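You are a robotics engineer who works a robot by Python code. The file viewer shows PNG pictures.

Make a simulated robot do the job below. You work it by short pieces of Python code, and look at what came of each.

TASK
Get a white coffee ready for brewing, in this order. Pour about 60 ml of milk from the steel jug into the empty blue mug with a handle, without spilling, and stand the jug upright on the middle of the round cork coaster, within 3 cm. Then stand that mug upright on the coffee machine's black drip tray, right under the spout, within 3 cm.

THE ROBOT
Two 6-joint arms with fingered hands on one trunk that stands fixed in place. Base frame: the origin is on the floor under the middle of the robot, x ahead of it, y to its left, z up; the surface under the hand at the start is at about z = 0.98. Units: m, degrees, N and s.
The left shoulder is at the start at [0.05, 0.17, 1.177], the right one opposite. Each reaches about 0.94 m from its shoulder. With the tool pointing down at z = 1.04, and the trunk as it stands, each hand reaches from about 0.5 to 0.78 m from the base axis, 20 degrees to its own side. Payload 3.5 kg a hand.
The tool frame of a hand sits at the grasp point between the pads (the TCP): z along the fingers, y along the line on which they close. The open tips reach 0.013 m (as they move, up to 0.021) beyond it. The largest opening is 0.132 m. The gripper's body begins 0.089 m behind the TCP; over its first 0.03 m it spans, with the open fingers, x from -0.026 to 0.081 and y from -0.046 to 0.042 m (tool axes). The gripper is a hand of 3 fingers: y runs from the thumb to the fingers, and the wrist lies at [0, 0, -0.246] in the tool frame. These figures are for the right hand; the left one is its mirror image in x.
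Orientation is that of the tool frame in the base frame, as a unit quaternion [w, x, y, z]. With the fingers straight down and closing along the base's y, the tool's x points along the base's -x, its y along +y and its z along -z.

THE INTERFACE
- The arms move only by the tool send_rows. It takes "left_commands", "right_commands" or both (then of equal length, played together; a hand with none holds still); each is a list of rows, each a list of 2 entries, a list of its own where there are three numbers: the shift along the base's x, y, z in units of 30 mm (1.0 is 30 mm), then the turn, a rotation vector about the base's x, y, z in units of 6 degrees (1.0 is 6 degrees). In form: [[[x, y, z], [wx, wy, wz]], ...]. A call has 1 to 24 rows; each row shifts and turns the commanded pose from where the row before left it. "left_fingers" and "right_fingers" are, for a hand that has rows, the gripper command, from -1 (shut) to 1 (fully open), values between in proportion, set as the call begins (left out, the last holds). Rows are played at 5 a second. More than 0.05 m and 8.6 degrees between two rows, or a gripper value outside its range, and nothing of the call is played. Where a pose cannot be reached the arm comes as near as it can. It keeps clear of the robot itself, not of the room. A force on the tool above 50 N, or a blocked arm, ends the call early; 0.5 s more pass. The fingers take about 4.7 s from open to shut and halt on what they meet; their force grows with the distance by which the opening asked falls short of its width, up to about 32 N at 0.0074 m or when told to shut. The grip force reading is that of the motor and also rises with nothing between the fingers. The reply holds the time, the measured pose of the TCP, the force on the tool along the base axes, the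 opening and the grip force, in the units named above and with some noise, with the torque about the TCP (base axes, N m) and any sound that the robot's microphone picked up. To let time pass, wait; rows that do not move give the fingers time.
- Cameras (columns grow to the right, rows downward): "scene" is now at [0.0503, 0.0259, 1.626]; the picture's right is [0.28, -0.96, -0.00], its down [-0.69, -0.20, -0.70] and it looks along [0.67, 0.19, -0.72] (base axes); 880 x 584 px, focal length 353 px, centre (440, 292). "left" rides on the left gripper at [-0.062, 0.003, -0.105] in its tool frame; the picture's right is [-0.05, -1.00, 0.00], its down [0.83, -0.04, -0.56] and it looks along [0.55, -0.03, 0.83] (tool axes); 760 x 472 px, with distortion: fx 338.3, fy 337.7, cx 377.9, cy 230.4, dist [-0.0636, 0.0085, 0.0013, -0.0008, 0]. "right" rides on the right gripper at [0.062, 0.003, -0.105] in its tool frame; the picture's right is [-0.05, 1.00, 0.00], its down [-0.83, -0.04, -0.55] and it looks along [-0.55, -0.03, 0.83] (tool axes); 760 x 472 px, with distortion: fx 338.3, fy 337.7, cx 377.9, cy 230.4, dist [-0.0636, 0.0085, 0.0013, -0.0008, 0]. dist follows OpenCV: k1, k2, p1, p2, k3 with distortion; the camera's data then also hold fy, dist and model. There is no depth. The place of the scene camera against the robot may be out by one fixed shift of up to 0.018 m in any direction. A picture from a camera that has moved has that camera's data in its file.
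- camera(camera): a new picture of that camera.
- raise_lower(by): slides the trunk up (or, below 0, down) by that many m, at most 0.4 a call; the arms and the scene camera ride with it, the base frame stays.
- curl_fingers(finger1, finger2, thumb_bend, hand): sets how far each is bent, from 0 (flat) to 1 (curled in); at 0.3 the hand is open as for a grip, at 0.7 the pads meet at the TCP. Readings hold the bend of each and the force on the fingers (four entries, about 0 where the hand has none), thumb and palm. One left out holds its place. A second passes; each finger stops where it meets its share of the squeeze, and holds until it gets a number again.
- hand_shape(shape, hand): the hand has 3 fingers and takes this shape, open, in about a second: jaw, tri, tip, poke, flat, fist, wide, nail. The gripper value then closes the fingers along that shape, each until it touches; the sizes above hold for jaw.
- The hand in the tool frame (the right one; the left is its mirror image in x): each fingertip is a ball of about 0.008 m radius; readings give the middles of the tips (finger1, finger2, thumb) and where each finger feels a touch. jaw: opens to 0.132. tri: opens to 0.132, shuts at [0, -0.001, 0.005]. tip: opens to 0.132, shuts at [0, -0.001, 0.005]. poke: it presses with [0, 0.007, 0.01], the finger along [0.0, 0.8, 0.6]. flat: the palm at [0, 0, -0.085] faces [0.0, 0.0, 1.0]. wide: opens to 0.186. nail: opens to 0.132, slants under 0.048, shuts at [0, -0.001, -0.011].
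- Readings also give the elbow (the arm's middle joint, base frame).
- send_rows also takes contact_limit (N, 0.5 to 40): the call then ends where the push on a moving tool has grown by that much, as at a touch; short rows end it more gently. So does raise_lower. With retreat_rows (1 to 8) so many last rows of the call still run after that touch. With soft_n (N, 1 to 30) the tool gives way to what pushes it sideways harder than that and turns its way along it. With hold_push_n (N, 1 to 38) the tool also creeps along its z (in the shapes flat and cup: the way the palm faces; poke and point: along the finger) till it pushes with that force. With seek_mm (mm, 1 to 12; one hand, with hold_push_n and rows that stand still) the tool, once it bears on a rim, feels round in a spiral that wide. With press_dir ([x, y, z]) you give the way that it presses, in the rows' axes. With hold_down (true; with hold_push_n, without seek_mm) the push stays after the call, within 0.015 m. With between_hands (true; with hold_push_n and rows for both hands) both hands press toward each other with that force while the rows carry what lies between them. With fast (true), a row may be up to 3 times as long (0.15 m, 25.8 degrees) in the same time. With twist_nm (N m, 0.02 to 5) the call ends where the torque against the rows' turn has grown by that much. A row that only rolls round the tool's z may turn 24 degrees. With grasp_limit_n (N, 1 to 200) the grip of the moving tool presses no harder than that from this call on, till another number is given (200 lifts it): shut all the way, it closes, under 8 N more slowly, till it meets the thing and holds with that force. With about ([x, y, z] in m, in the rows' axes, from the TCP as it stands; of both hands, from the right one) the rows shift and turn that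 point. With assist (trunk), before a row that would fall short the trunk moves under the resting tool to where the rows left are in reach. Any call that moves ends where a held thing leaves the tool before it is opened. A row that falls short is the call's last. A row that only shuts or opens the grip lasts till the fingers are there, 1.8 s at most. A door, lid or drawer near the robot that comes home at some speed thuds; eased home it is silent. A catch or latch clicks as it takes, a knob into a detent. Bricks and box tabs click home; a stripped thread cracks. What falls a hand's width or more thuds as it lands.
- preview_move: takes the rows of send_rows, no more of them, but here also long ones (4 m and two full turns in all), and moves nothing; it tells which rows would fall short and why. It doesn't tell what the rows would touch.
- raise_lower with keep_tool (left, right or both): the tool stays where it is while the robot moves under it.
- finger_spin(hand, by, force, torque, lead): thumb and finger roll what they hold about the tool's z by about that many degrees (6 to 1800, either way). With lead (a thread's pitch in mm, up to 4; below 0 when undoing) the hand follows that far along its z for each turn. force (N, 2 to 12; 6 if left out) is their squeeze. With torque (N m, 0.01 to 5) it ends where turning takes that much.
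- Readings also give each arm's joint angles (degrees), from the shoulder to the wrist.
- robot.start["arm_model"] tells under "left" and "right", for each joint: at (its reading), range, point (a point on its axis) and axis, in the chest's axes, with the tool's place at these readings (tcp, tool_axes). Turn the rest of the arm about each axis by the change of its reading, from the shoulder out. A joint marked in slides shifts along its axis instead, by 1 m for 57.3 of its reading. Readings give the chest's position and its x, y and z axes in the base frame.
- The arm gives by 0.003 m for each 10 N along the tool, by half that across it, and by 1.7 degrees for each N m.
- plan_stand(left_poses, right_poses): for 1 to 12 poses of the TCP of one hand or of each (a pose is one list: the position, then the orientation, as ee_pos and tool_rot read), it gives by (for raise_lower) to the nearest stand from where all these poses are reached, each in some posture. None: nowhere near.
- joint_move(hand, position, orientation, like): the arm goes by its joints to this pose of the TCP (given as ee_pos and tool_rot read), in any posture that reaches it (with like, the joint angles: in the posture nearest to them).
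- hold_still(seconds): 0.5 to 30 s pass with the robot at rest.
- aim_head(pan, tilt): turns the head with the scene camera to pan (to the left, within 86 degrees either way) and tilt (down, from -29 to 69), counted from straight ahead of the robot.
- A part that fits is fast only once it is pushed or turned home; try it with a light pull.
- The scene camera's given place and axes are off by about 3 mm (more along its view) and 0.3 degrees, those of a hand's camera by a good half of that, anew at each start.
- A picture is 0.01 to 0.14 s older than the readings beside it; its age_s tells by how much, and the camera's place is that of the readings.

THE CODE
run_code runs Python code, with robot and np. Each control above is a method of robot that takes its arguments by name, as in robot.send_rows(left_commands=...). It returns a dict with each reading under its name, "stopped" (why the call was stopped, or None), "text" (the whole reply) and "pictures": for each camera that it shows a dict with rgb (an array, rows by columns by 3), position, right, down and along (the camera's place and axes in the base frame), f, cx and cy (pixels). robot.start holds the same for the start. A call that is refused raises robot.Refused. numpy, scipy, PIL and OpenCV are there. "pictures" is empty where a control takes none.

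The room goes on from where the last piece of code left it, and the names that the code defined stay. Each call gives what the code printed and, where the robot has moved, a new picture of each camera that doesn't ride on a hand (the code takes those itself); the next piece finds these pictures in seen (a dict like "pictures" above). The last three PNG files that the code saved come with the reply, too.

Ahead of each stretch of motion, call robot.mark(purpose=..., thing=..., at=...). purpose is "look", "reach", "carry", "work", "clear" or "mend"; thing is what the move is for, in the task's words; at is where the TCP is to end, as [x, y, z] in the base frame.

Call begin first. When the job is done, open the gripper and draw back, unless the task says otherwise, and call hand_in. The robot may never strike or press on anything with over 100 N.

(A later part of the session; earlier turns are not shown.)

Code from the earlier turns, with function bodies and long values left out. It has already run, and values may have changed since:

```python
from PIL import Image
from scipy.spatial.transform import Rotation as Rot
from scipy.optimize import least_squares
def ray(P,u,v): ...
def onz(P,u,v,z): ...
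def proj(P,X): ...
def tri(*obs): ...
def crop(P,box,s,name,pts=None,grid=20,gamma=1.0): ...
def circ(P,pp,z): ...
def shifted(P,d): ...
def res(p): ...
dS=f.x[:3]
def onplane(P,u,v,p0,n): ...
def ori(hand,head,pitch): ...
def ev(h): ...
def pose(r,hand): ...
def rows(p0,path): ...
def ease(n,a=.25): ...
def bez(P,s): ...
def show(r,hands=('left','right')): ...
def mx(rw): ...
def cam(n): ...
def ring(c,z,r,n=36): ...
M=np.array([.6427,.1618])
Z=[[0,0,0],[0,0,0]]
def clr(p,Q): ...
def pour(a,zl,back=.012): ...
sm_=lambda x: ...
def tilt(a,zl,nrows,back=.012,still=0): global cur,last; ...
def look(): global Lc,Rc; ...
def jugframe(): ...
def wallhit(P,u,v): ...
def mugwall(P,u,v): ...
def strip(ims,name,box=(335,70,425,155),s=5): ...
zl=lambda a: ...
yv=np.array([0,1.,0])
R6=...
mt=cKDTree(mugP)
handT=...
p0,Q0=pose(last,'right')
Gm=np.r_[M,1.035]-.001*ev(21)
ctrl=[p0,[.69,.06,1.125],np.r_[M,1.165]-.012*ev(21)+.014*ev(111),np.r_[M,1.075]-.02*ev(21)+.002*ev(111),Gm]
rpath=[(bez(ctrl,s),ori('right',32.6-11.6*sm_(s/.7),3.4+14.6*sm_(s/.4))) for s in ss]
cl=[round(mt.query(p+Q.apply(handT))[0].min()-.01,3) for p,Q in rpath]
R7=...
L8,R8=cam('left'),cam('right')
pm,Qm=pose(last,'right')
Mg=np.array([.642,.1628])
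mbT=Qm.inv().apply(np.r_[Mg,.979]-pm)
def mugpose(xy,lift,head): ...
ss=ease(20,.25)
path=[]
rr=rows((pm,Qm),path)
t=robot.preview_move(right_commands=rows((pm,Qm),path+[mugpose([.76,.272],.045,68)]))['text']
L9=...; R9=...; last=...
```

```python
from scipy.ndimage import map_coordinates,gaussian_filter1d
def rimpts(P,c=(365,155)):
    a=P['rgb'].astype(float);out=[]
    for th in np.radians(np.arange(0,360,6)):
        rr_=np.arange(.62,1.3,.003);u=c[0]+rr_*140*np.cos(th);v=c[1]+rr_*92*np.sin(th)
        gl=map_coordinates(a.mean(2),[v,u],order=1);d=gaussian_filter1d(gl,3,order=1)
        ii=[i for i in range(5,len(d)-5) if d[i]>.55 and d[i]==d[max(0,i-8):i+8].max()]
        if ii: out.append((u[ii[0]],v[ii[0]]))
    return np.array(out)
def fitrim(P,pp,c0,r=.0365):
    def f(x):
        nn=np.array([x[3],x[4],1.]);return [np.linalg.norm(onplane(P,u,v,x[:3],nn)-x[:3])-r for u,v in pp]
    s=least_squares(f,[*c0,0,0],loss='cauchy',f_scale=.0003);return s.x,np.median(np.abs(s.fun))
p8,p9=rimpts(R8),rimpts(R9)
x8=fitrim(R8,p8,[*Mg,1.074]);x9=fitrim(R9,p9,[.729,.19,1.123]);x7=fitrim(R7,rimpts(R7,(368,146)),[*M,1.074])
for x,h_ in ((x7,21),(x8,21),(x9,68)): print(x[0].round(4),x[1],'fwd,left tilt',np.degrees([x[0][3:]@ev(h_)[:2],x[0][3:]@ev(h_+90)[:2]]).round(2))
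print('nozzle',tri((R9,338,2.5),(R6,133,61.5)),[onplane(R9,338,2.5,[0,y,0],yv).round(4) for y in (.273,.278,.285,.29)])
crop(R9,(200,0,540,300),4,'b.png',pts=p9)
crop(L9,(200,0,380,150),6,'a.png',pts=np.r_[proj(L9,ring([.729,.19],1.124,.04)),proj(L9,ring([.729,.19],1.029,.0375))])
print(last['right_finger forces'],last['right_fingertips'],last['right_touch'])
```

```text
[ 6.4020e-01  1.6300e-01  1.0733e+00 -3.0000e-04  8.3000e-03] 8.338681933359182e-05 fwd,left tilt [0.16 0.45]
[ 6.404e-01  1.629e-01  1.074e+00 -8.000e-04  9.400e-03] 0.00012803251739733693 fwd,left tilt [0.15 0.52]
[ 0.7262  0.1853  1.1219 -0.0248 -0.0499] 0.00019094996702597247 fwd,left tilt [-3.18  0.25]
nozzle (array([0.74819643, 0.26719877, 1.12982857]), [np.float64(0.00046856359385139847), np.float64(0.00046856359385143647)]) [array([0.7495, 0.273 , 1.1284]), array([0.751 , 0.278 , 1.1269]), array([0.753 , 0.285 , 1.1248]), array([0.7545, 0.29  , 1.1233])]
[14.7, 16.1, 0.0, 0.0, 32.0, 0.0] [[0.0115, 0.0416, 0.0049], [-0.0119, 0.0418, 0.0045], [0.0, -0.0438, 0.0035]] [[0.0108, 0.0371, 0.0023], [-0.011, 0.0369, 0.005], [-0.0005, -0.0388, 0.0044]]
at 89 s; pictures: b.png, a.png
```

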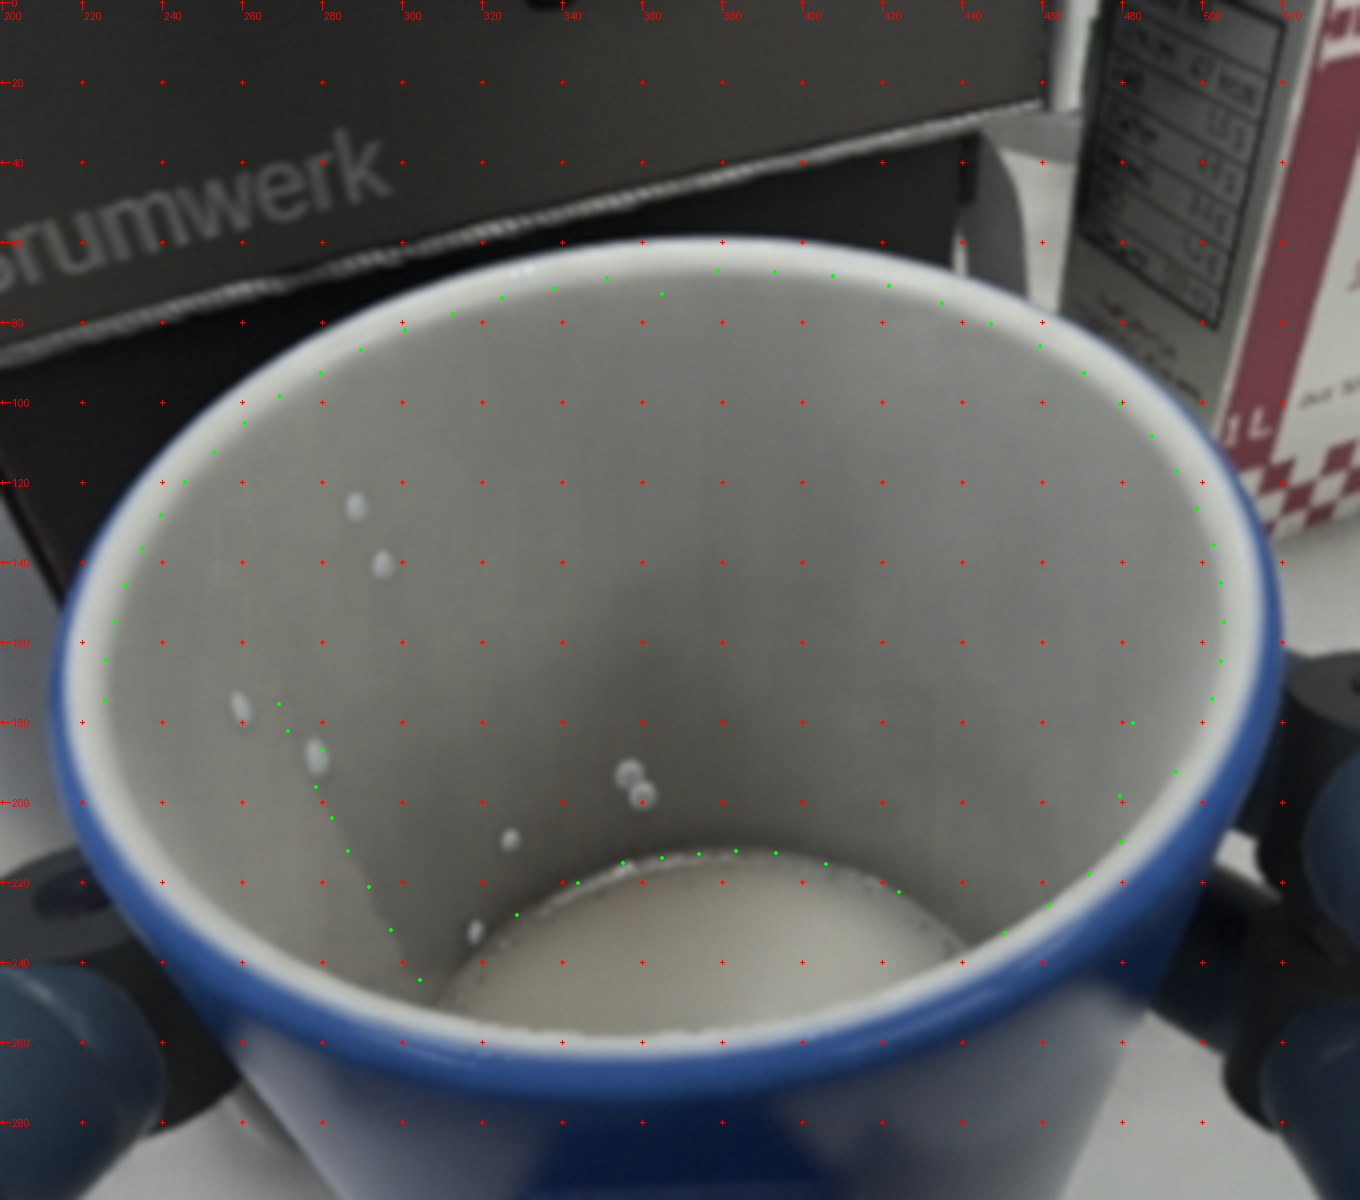

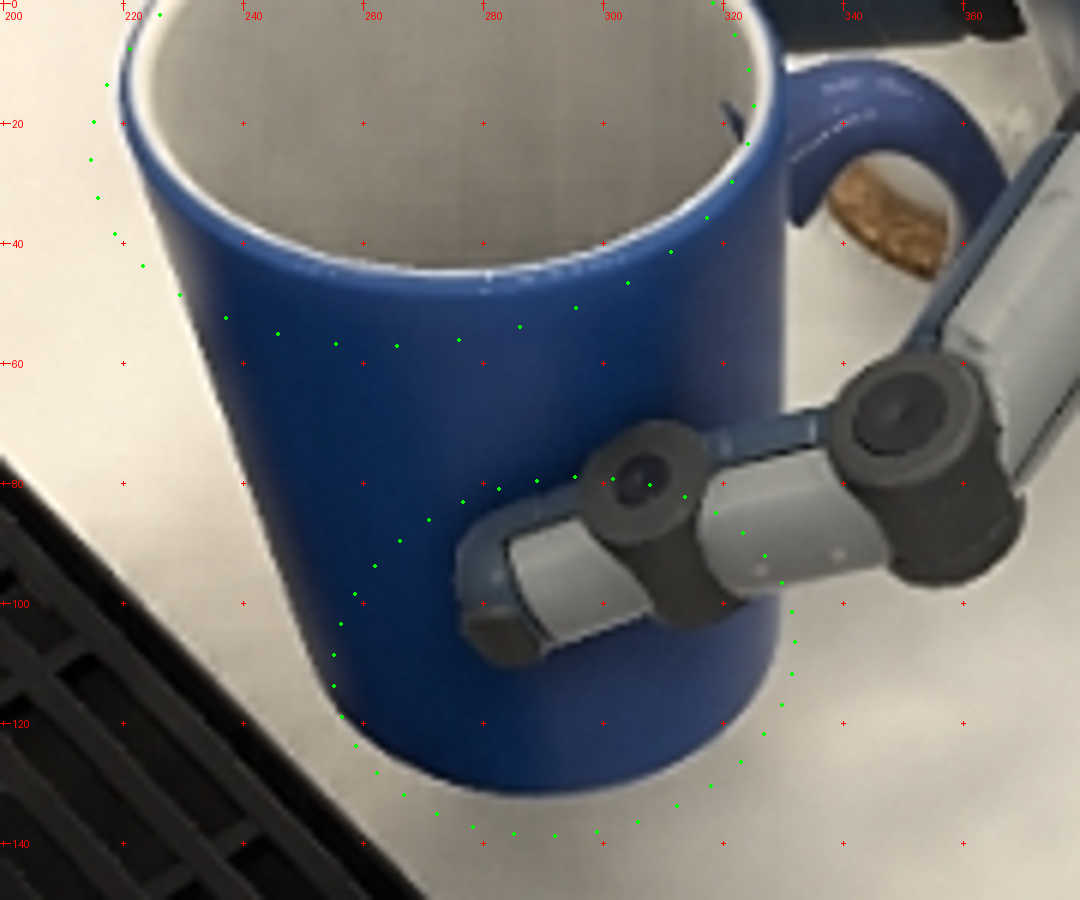

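```python
pc_=tri((R9,186,95),(R6,40,134))[0];print('panel',pc_,tri((R9,462,27),(R6,214,81)))
ty=min(.270,pc_[1]-.045)
d=np.array([.756-.7271,ty-.1872,.0008]);p0,Q0=pose(last,'right')
path=[(p0+d*s,Rot.from_rotvec(np.radians(3.3)*min(1,(i+1)/4)*ev(158))*Q0) for i,s in enumerate(ease(22,.2))]
last=robot.send_rows(right_commands=rows((p0,Q0),path),contact_limit=3.5);show(last,['right'])
L10,R10=cam('left'),cam('right')
x10=fitrim(R10,rimpts(R10,(365,162)),[.756,.27,1.123]);print(x10[0].round(4),x10[1],np.degrees([x10[0][3:]@ev(68)[:2],x10[0][3:]@ev(158)[:2]]))
crop(L10,(40,0,340,220),4,'a.png',gamma=.7);crop(R10,(160,0,600,300),3,'b.png',gamma=.7)
```

```text
panel [0.66954445 0.31048416 1.08877992] (array([0.85196083, 0.32368458, 1.08433968]), [np.float64(0.0013224086962722206), np.float64(0.0013224086962720454)])
t 93.9 stopped None
right [0.7591 0.2699 1.0857] head 68.2 pitch 21.0 ytilt -0.1 F [-0.2, -0.2, -3.0] T [0.04, -0.02, 0.0] w 0.0676 g 31.6 q [-19.9, 89.8, 0.0, 13.9, 63.0, -51.5, 17.6]
[0.7556 0.2693 1.1229 0.0136 0.1292] 0.004427187108810026 [7.15352325 2.05088761]
at 94 s; pictures: scene, a.png, b.png
```

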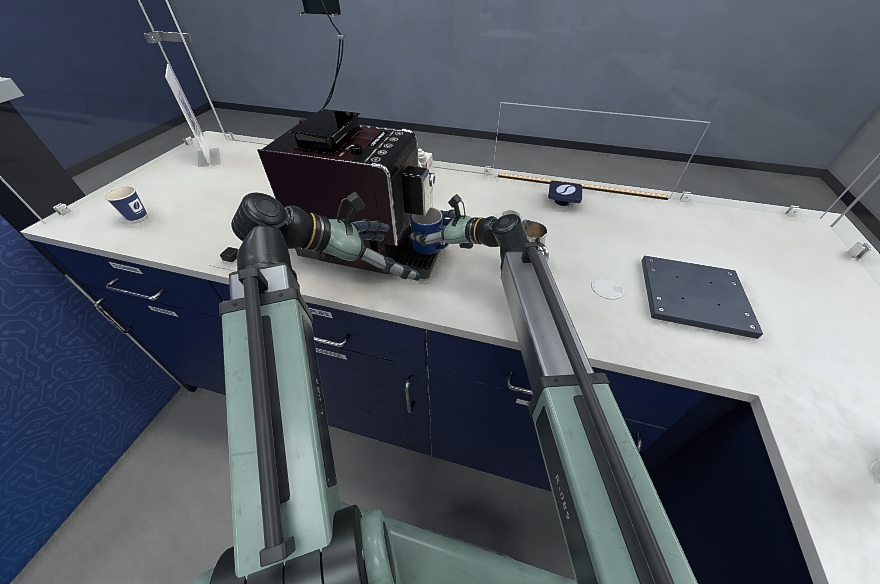

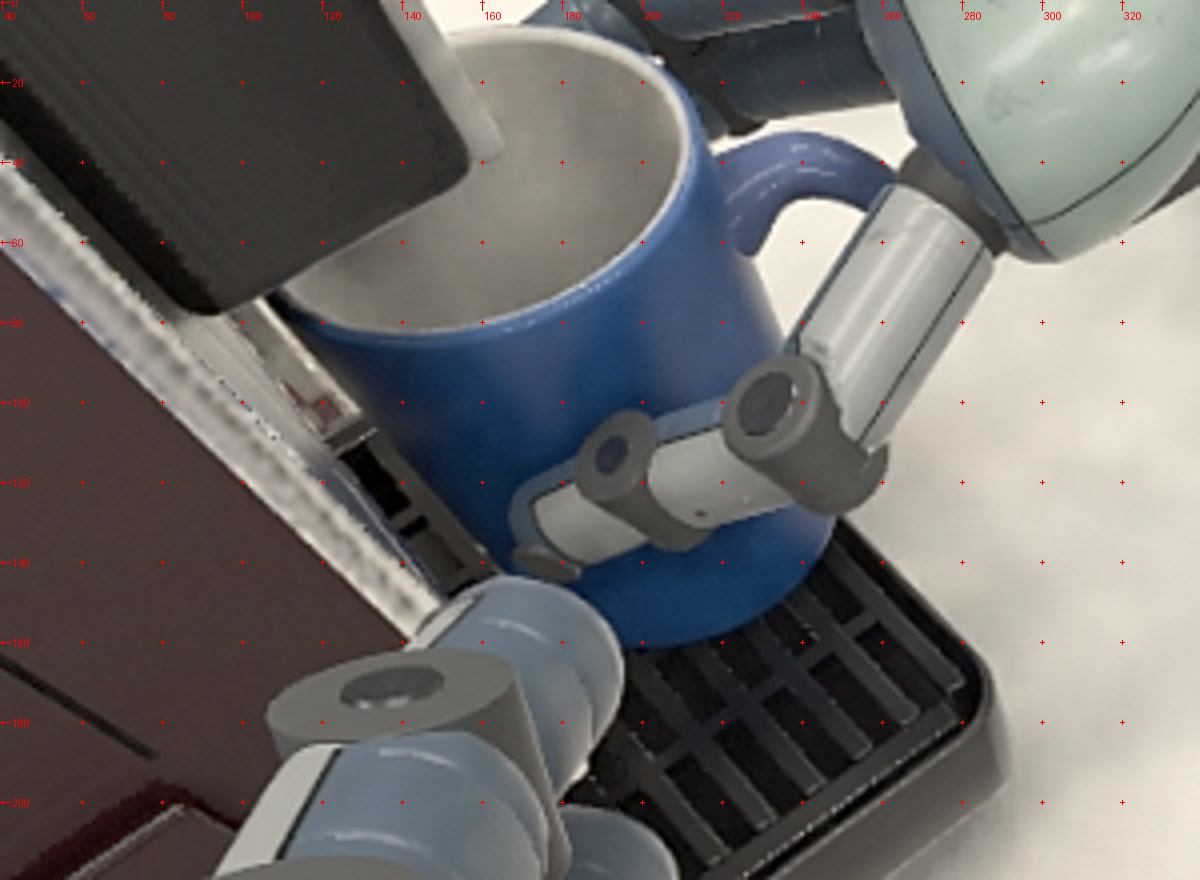

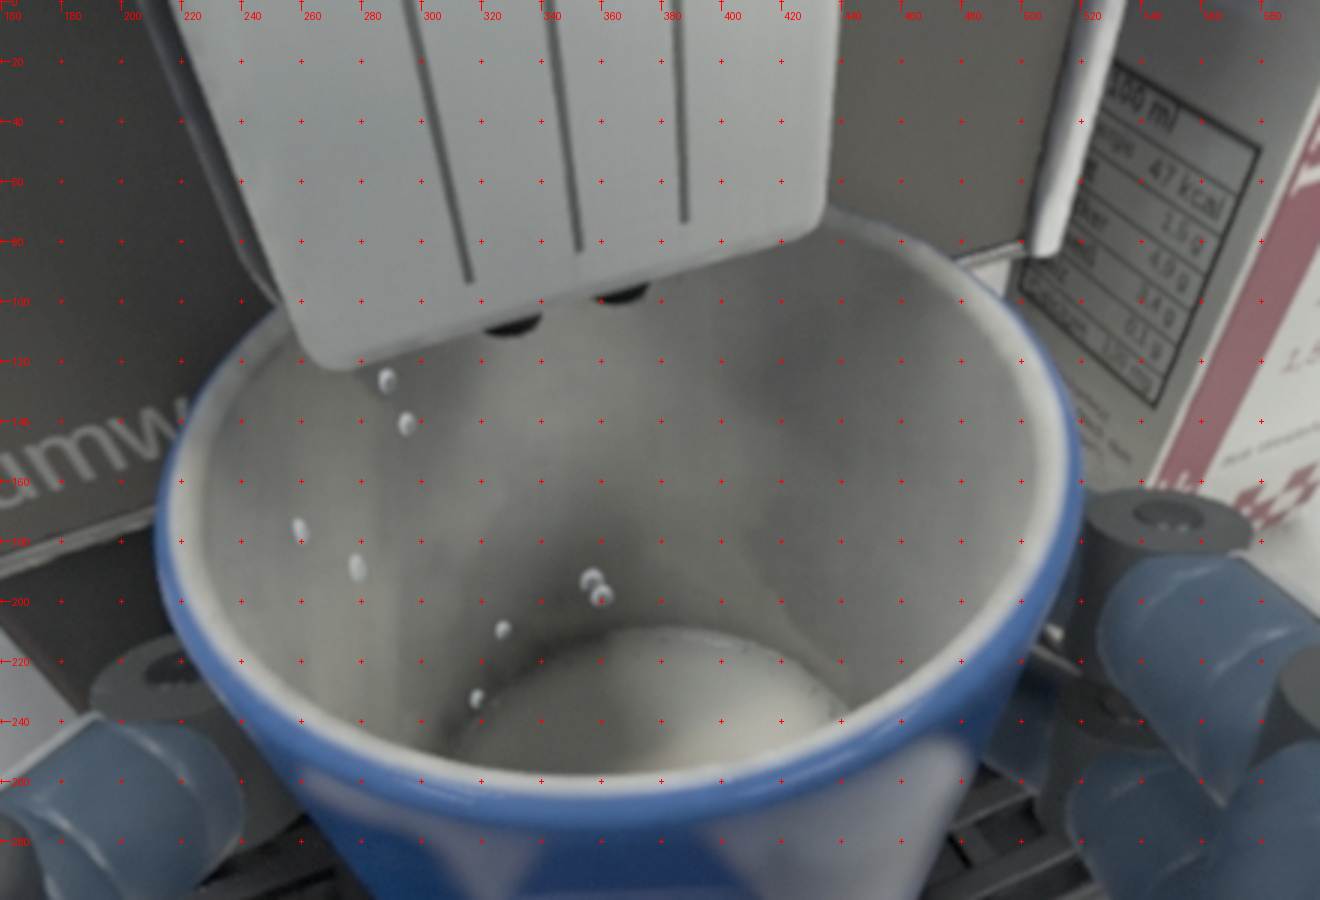

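```python
x10=fitrim(R10,p9,[.756,.266,1.123]);print(x10[0].round(4),x10[1])
print('nozzles',tri((R10,331,111.5),(R6,133,61.5),(R9,338,2.5)),tri((R10,367,101),(R6,144.5,59.5)))
print('panel',tri((R10,503,82),(R9,461,27),(R6,212,81)))
print('mug by left',circ(L10,[(107,74),(120,83),(140,86),(165,82),(190,70),(208,52),(215,35),(208,17),(190,8),(170,5.5)],1.124))
last=robot.send_rows(right_commands=[[[.012,.045,-.01],[0,0,0]]]*3+[[[0,0,-.033],[0,0,0]]]*9,contact_limit=3.5);show(last,['right'])
L11,R11=cam('left'),cam('right')
crop(L11,(40,0,340,220),4,'a.png',gamma=.7);crop(R11,(160,0,600,300),3,'b.png',gamma=.7)
```

```text
[ 0.7548  0.2648  1.1226 -0.002   0.0038] 0.0001909477147753781
nozzles (array([0.74891371, 0.26987233, 1.12943228]), [np.float64(0.0005285217081674504), np.float64(0.0007897108841129478), np.float64(0.00035387054129076725)]) (array([0.75941997, 0.27079867, 1.12886522]), [np.float64(0.0007247140281321367), np.float64(0.0007247140281320653)])
panel (array([0.84588672, 0.31665217, 1.08694521]), [np.float64(0.00047189337942095557), np.float64(0.00102330673040385), np.float64(0.0005725001998611161)])
mug by left (array([0.7626, 0.2637, 0.0401]), np.float64(0.0006))
t 96.4 stopped stopped in row 10 (right hand): the force on the tool changed by as much as was asked; the commanded pose now lies on the row's line, as far along as the tool got
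right [0.7611 0.2715 1.0809] head 68.1 pitch 20.9 ytilt -0.1 F [-0.1, 0.7, -2.3] T [0.02, -0.02, -0.04] w 0.0676 g 31.5 q [-20.1, 89.5, 0.0, 14.1, 63.1, -51.1, 17.3]
at 96 s; pictures: scene, a.png, b.png
```

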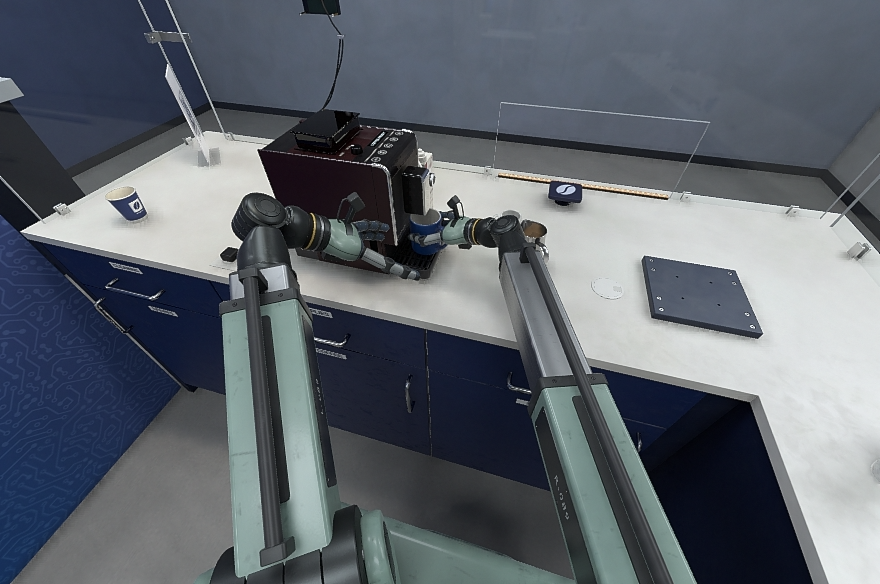

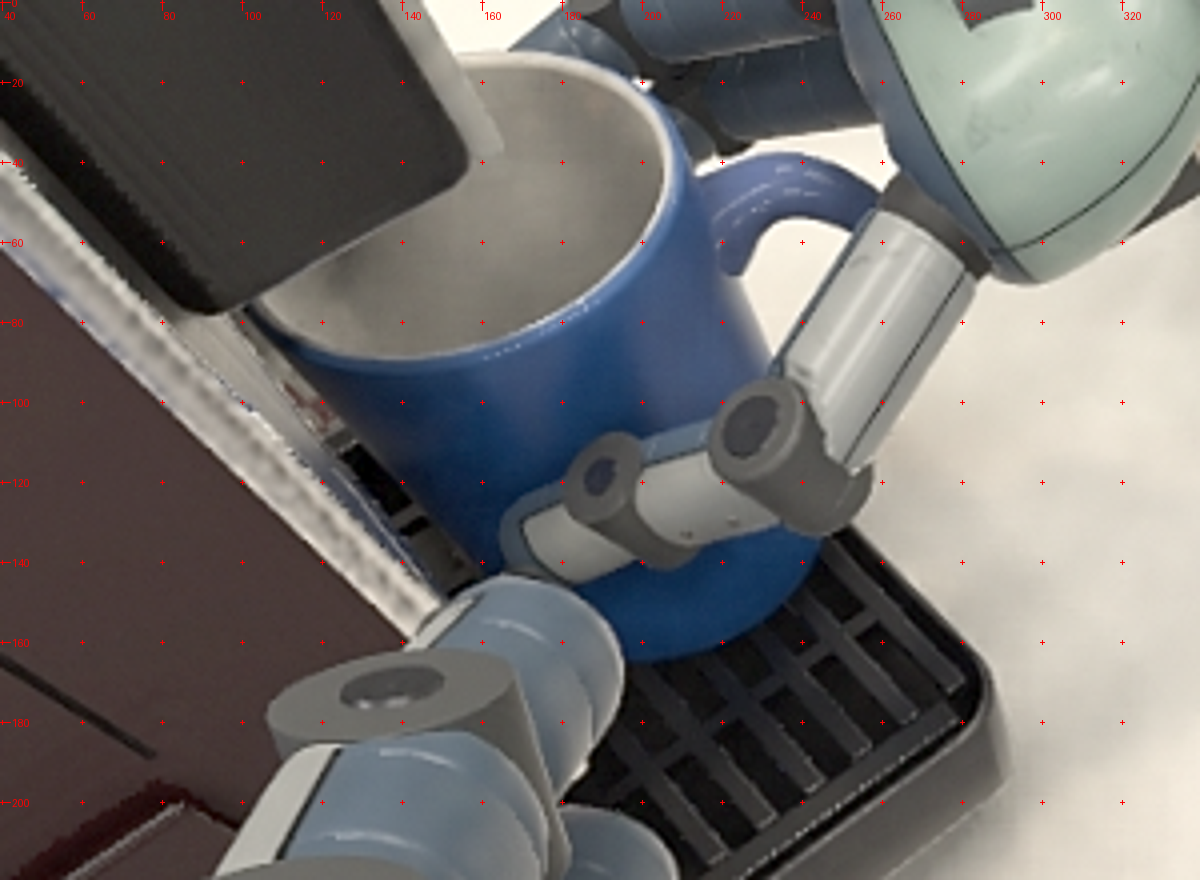

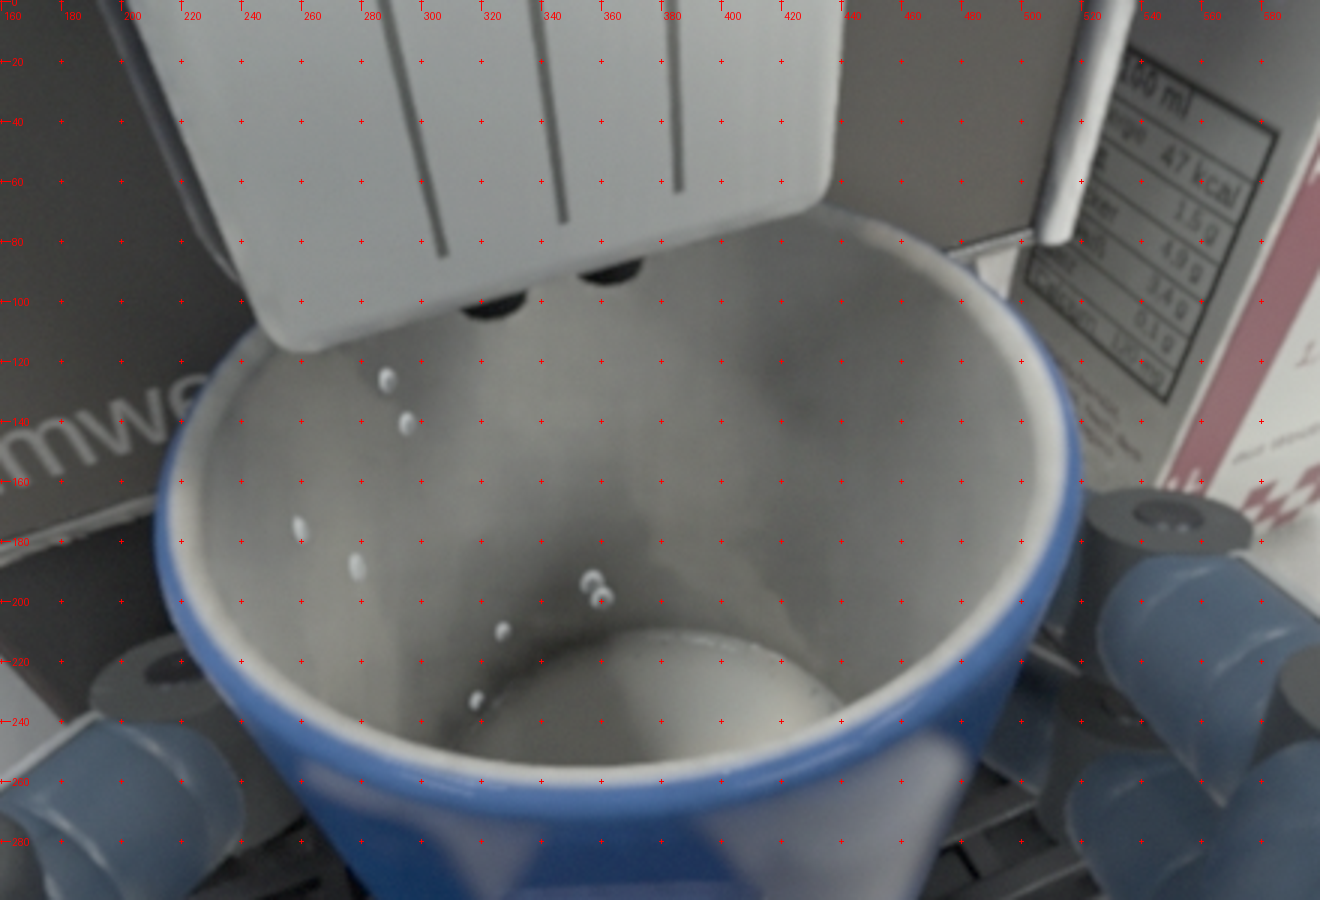

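```python
p0,Q0=pose(last,'right');W=np.array([.692,.145,1.125]);p1=p0-[0,0,.0006]
path=[(p1,Q0)]*7+[(bez([p1,p1-.085*ev(68)+[0,0,.01],W],s),Q0) for s in ease(14,.3)]
rr=rows((p0,Q0),path)
t=robot.preview_move(right_commands=rr)['text'];print(t)
if 'fall short' not in t:
    robot.mark(purpose='clear',thing='blue mug',at=W.tolist())
    last=robot.send_rows(right_commands=rr,right_fingers=.55);show(last);print([l for l in last['text'].split('\n') if 'sound' in l])
    L12,R12=cam('left'),cam('right');S12=shifted(cam('scene'),dS)
    Image.fromarray(L12['rgb']).resize((1520,944),Image.BICUBIC).save('a.png');Image.fromarray((255*(R12['rgb']/255.)**.7).astype(np.uint8)).save('b.png');crop(S12,(370,160,620,330),5,'c.png',grid=0)
```

```text
every row is in reach
right fingertips at the last pose, as now bent (base frame): [[0.733, 0.139, 1.134], [0.73, 0.131, 1.112], [0.652, 0.166, 1.124]]
t 101.9 stopped None
left [0.5426 0.2595 1.1803] head -44.8 pitch 34.9 ytilt 0.1 F [0.1, -0.3, 0.4] T [0.0, 0.0, 0.02] w 0.1321 g 0.0 q [33.5, 109.2, 0.0, 1.3, 53.5, -91.8, 22.2]
right [0.6906 0.1464 1.1257] head 68.1 pitch 21.0 ytilt -0.0 F [-0.2, -0.4, 0.0] T [0.0, 0.0, -0.04] w 0.0997 g 0.1 q [-10.5, 93.9, 0.0, 8.4, 63.6, -61.7, 16.9]
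[]
at 102 s; pictures: scene, a.png, b.png, c.png
```

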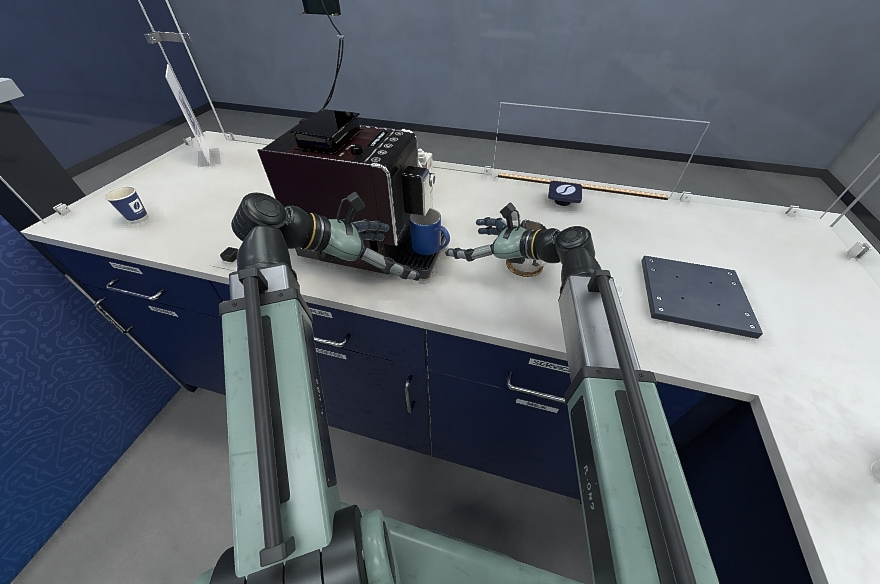

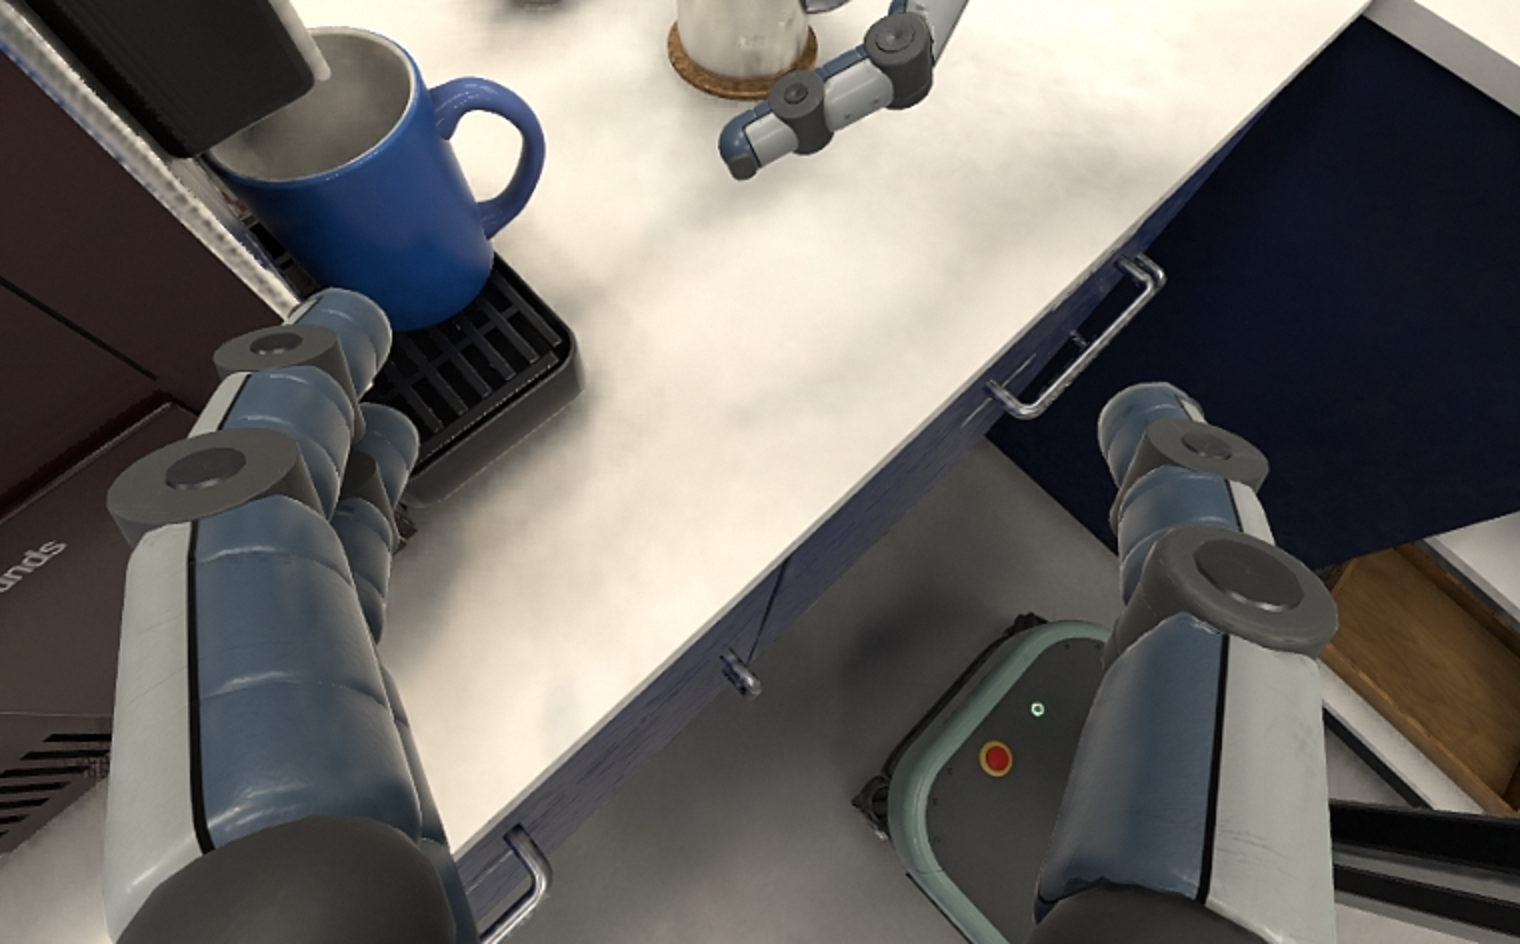

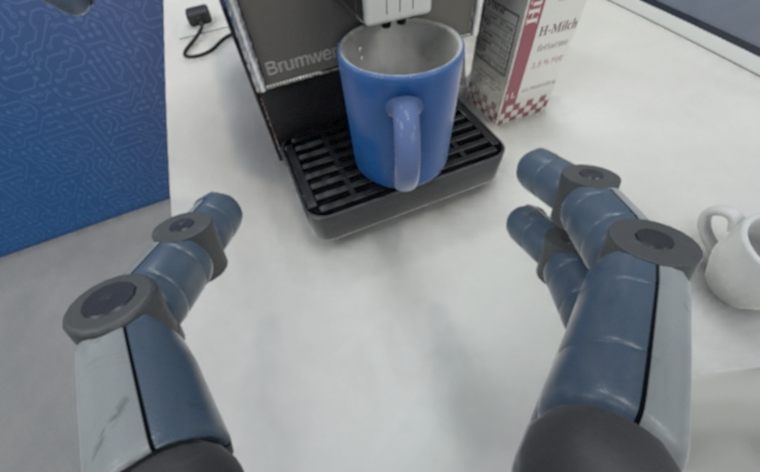

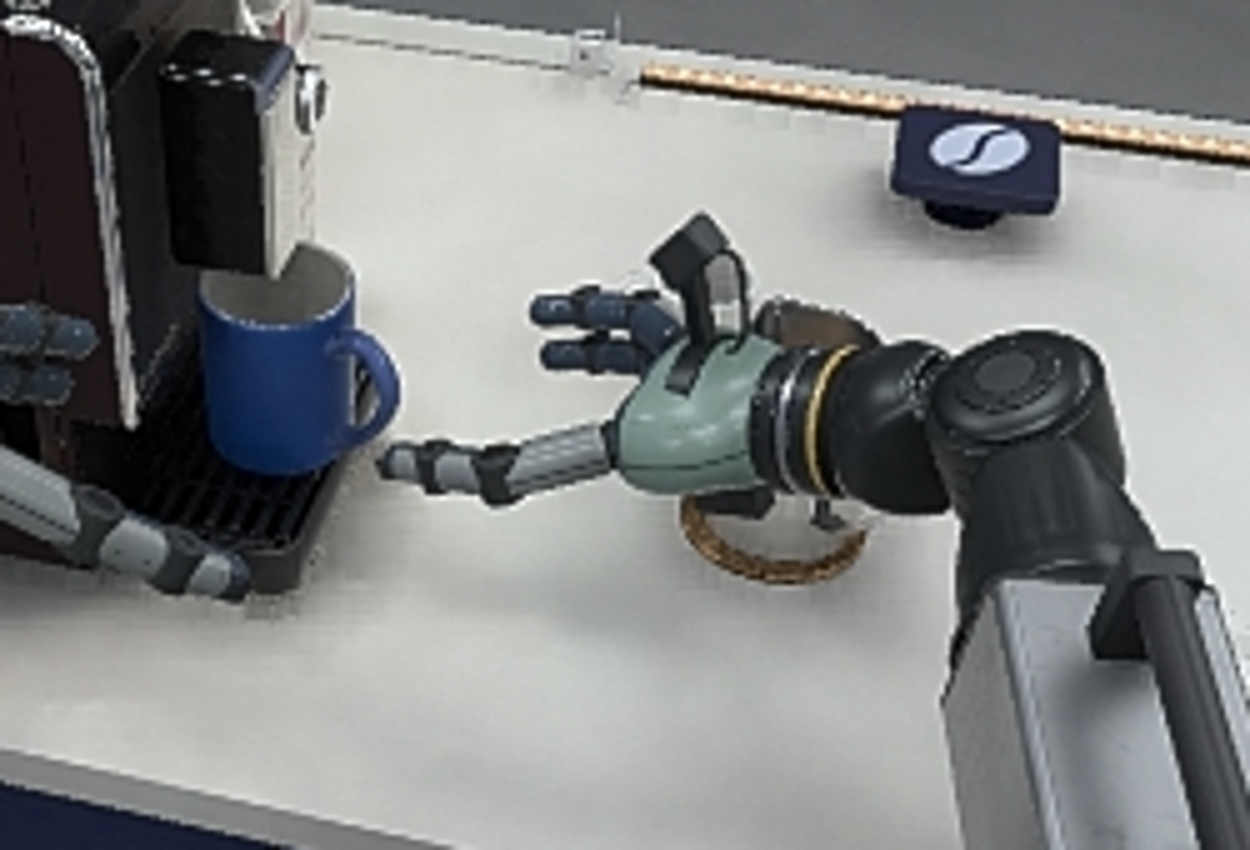

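```python
print('mug',circ(R12,[(337.5,50),(345,64),(370,74),(400,76.5),(430,72),(455,59),(464,43),(455,28),(347,33)],1.119))
p0,Q0=pose(last,'right');W=np.array([.625,.07,1.20])
rr=rows((p0,Q0),[(p0+(W-p0)*s,Q0) for s in ease(9,.3)])
robot.mark(purpose='clear',thing='blue mug',at=W.tolist())
last=robot.send_rows(right_commands=rr,right_fingers=1);show(last,['right'])
crop(cam('scene'),(370,160,620,330),5,'c.png',grid=0);Image.fromarray(cam('right')['rgb']).save('b.png')
```

```text
mug (array([0.7584, 0.2703, 0.0398]), np.float64(0.0012))
t 104.1 stopped None
right [0.6258 0.0698 1.1987] head 68.2 pitch 21.0 ytilt -0.1 F [-0.8, -0.4, 0.3] T [0.02, 0.0, 0.0] w 0.1317 g 0.1 q [-3.0, 102.8, 0.0, 4.8, 62.7, -72.3, 21.9]
at 104 s; pictures: scene, c.png, b.png
```

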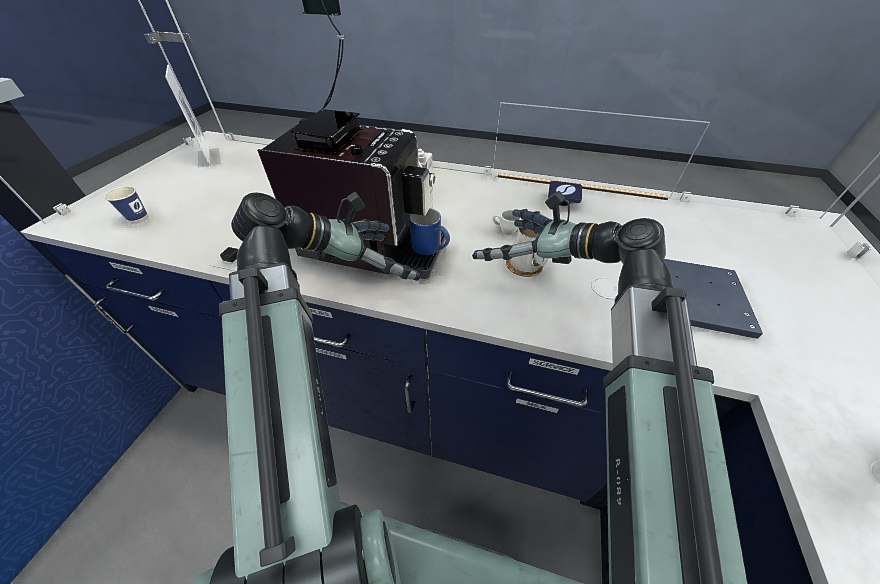

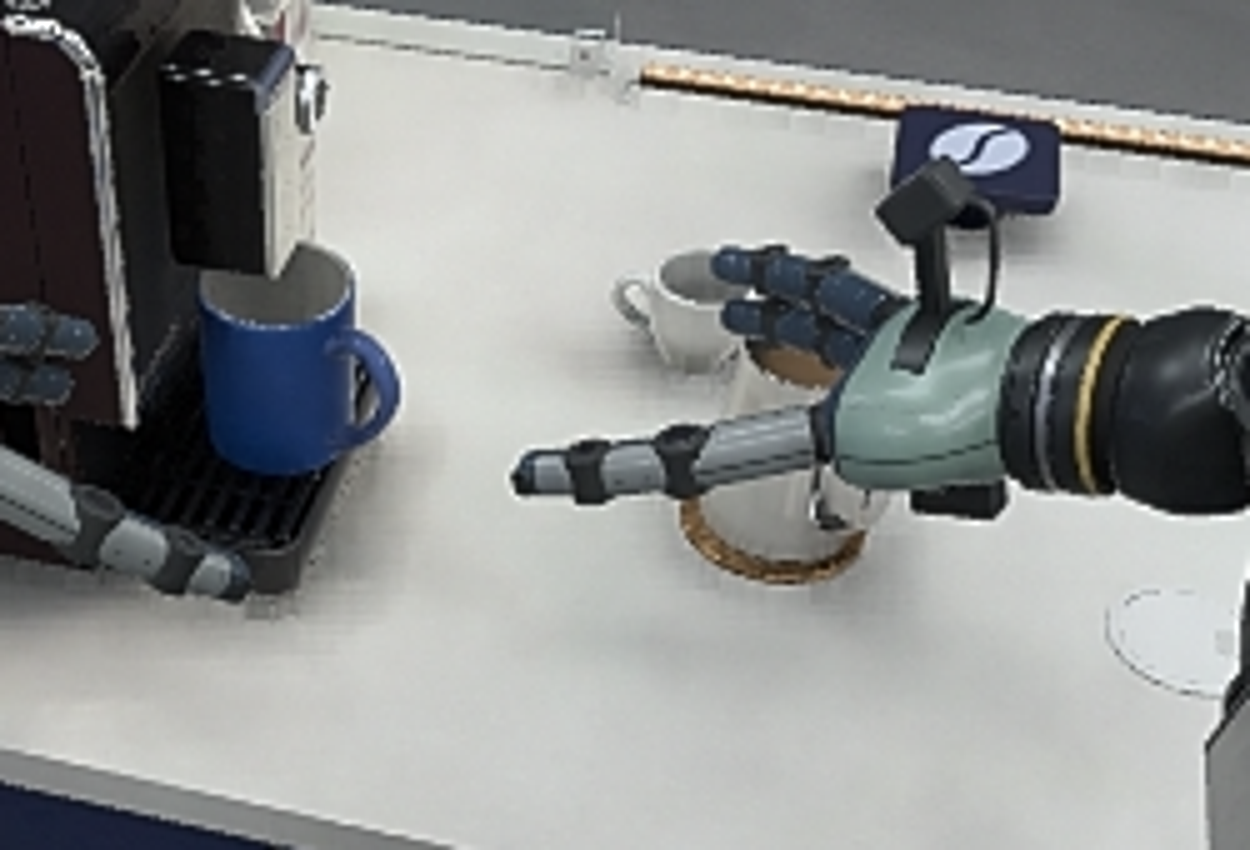

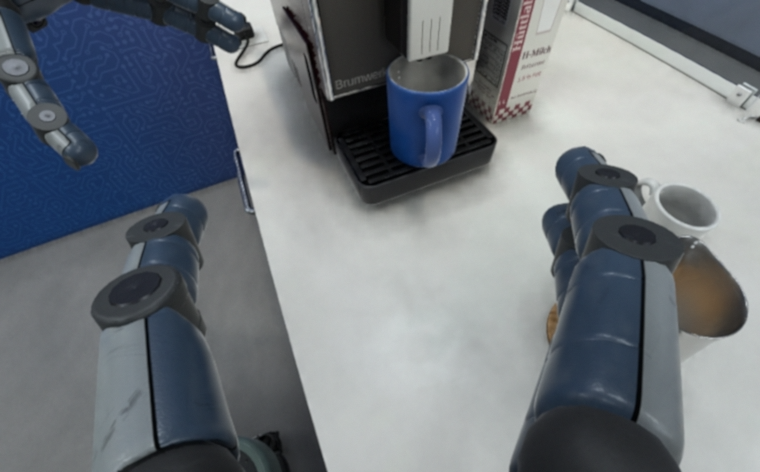

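Request:
hand_in()

```text
Handed in.
```

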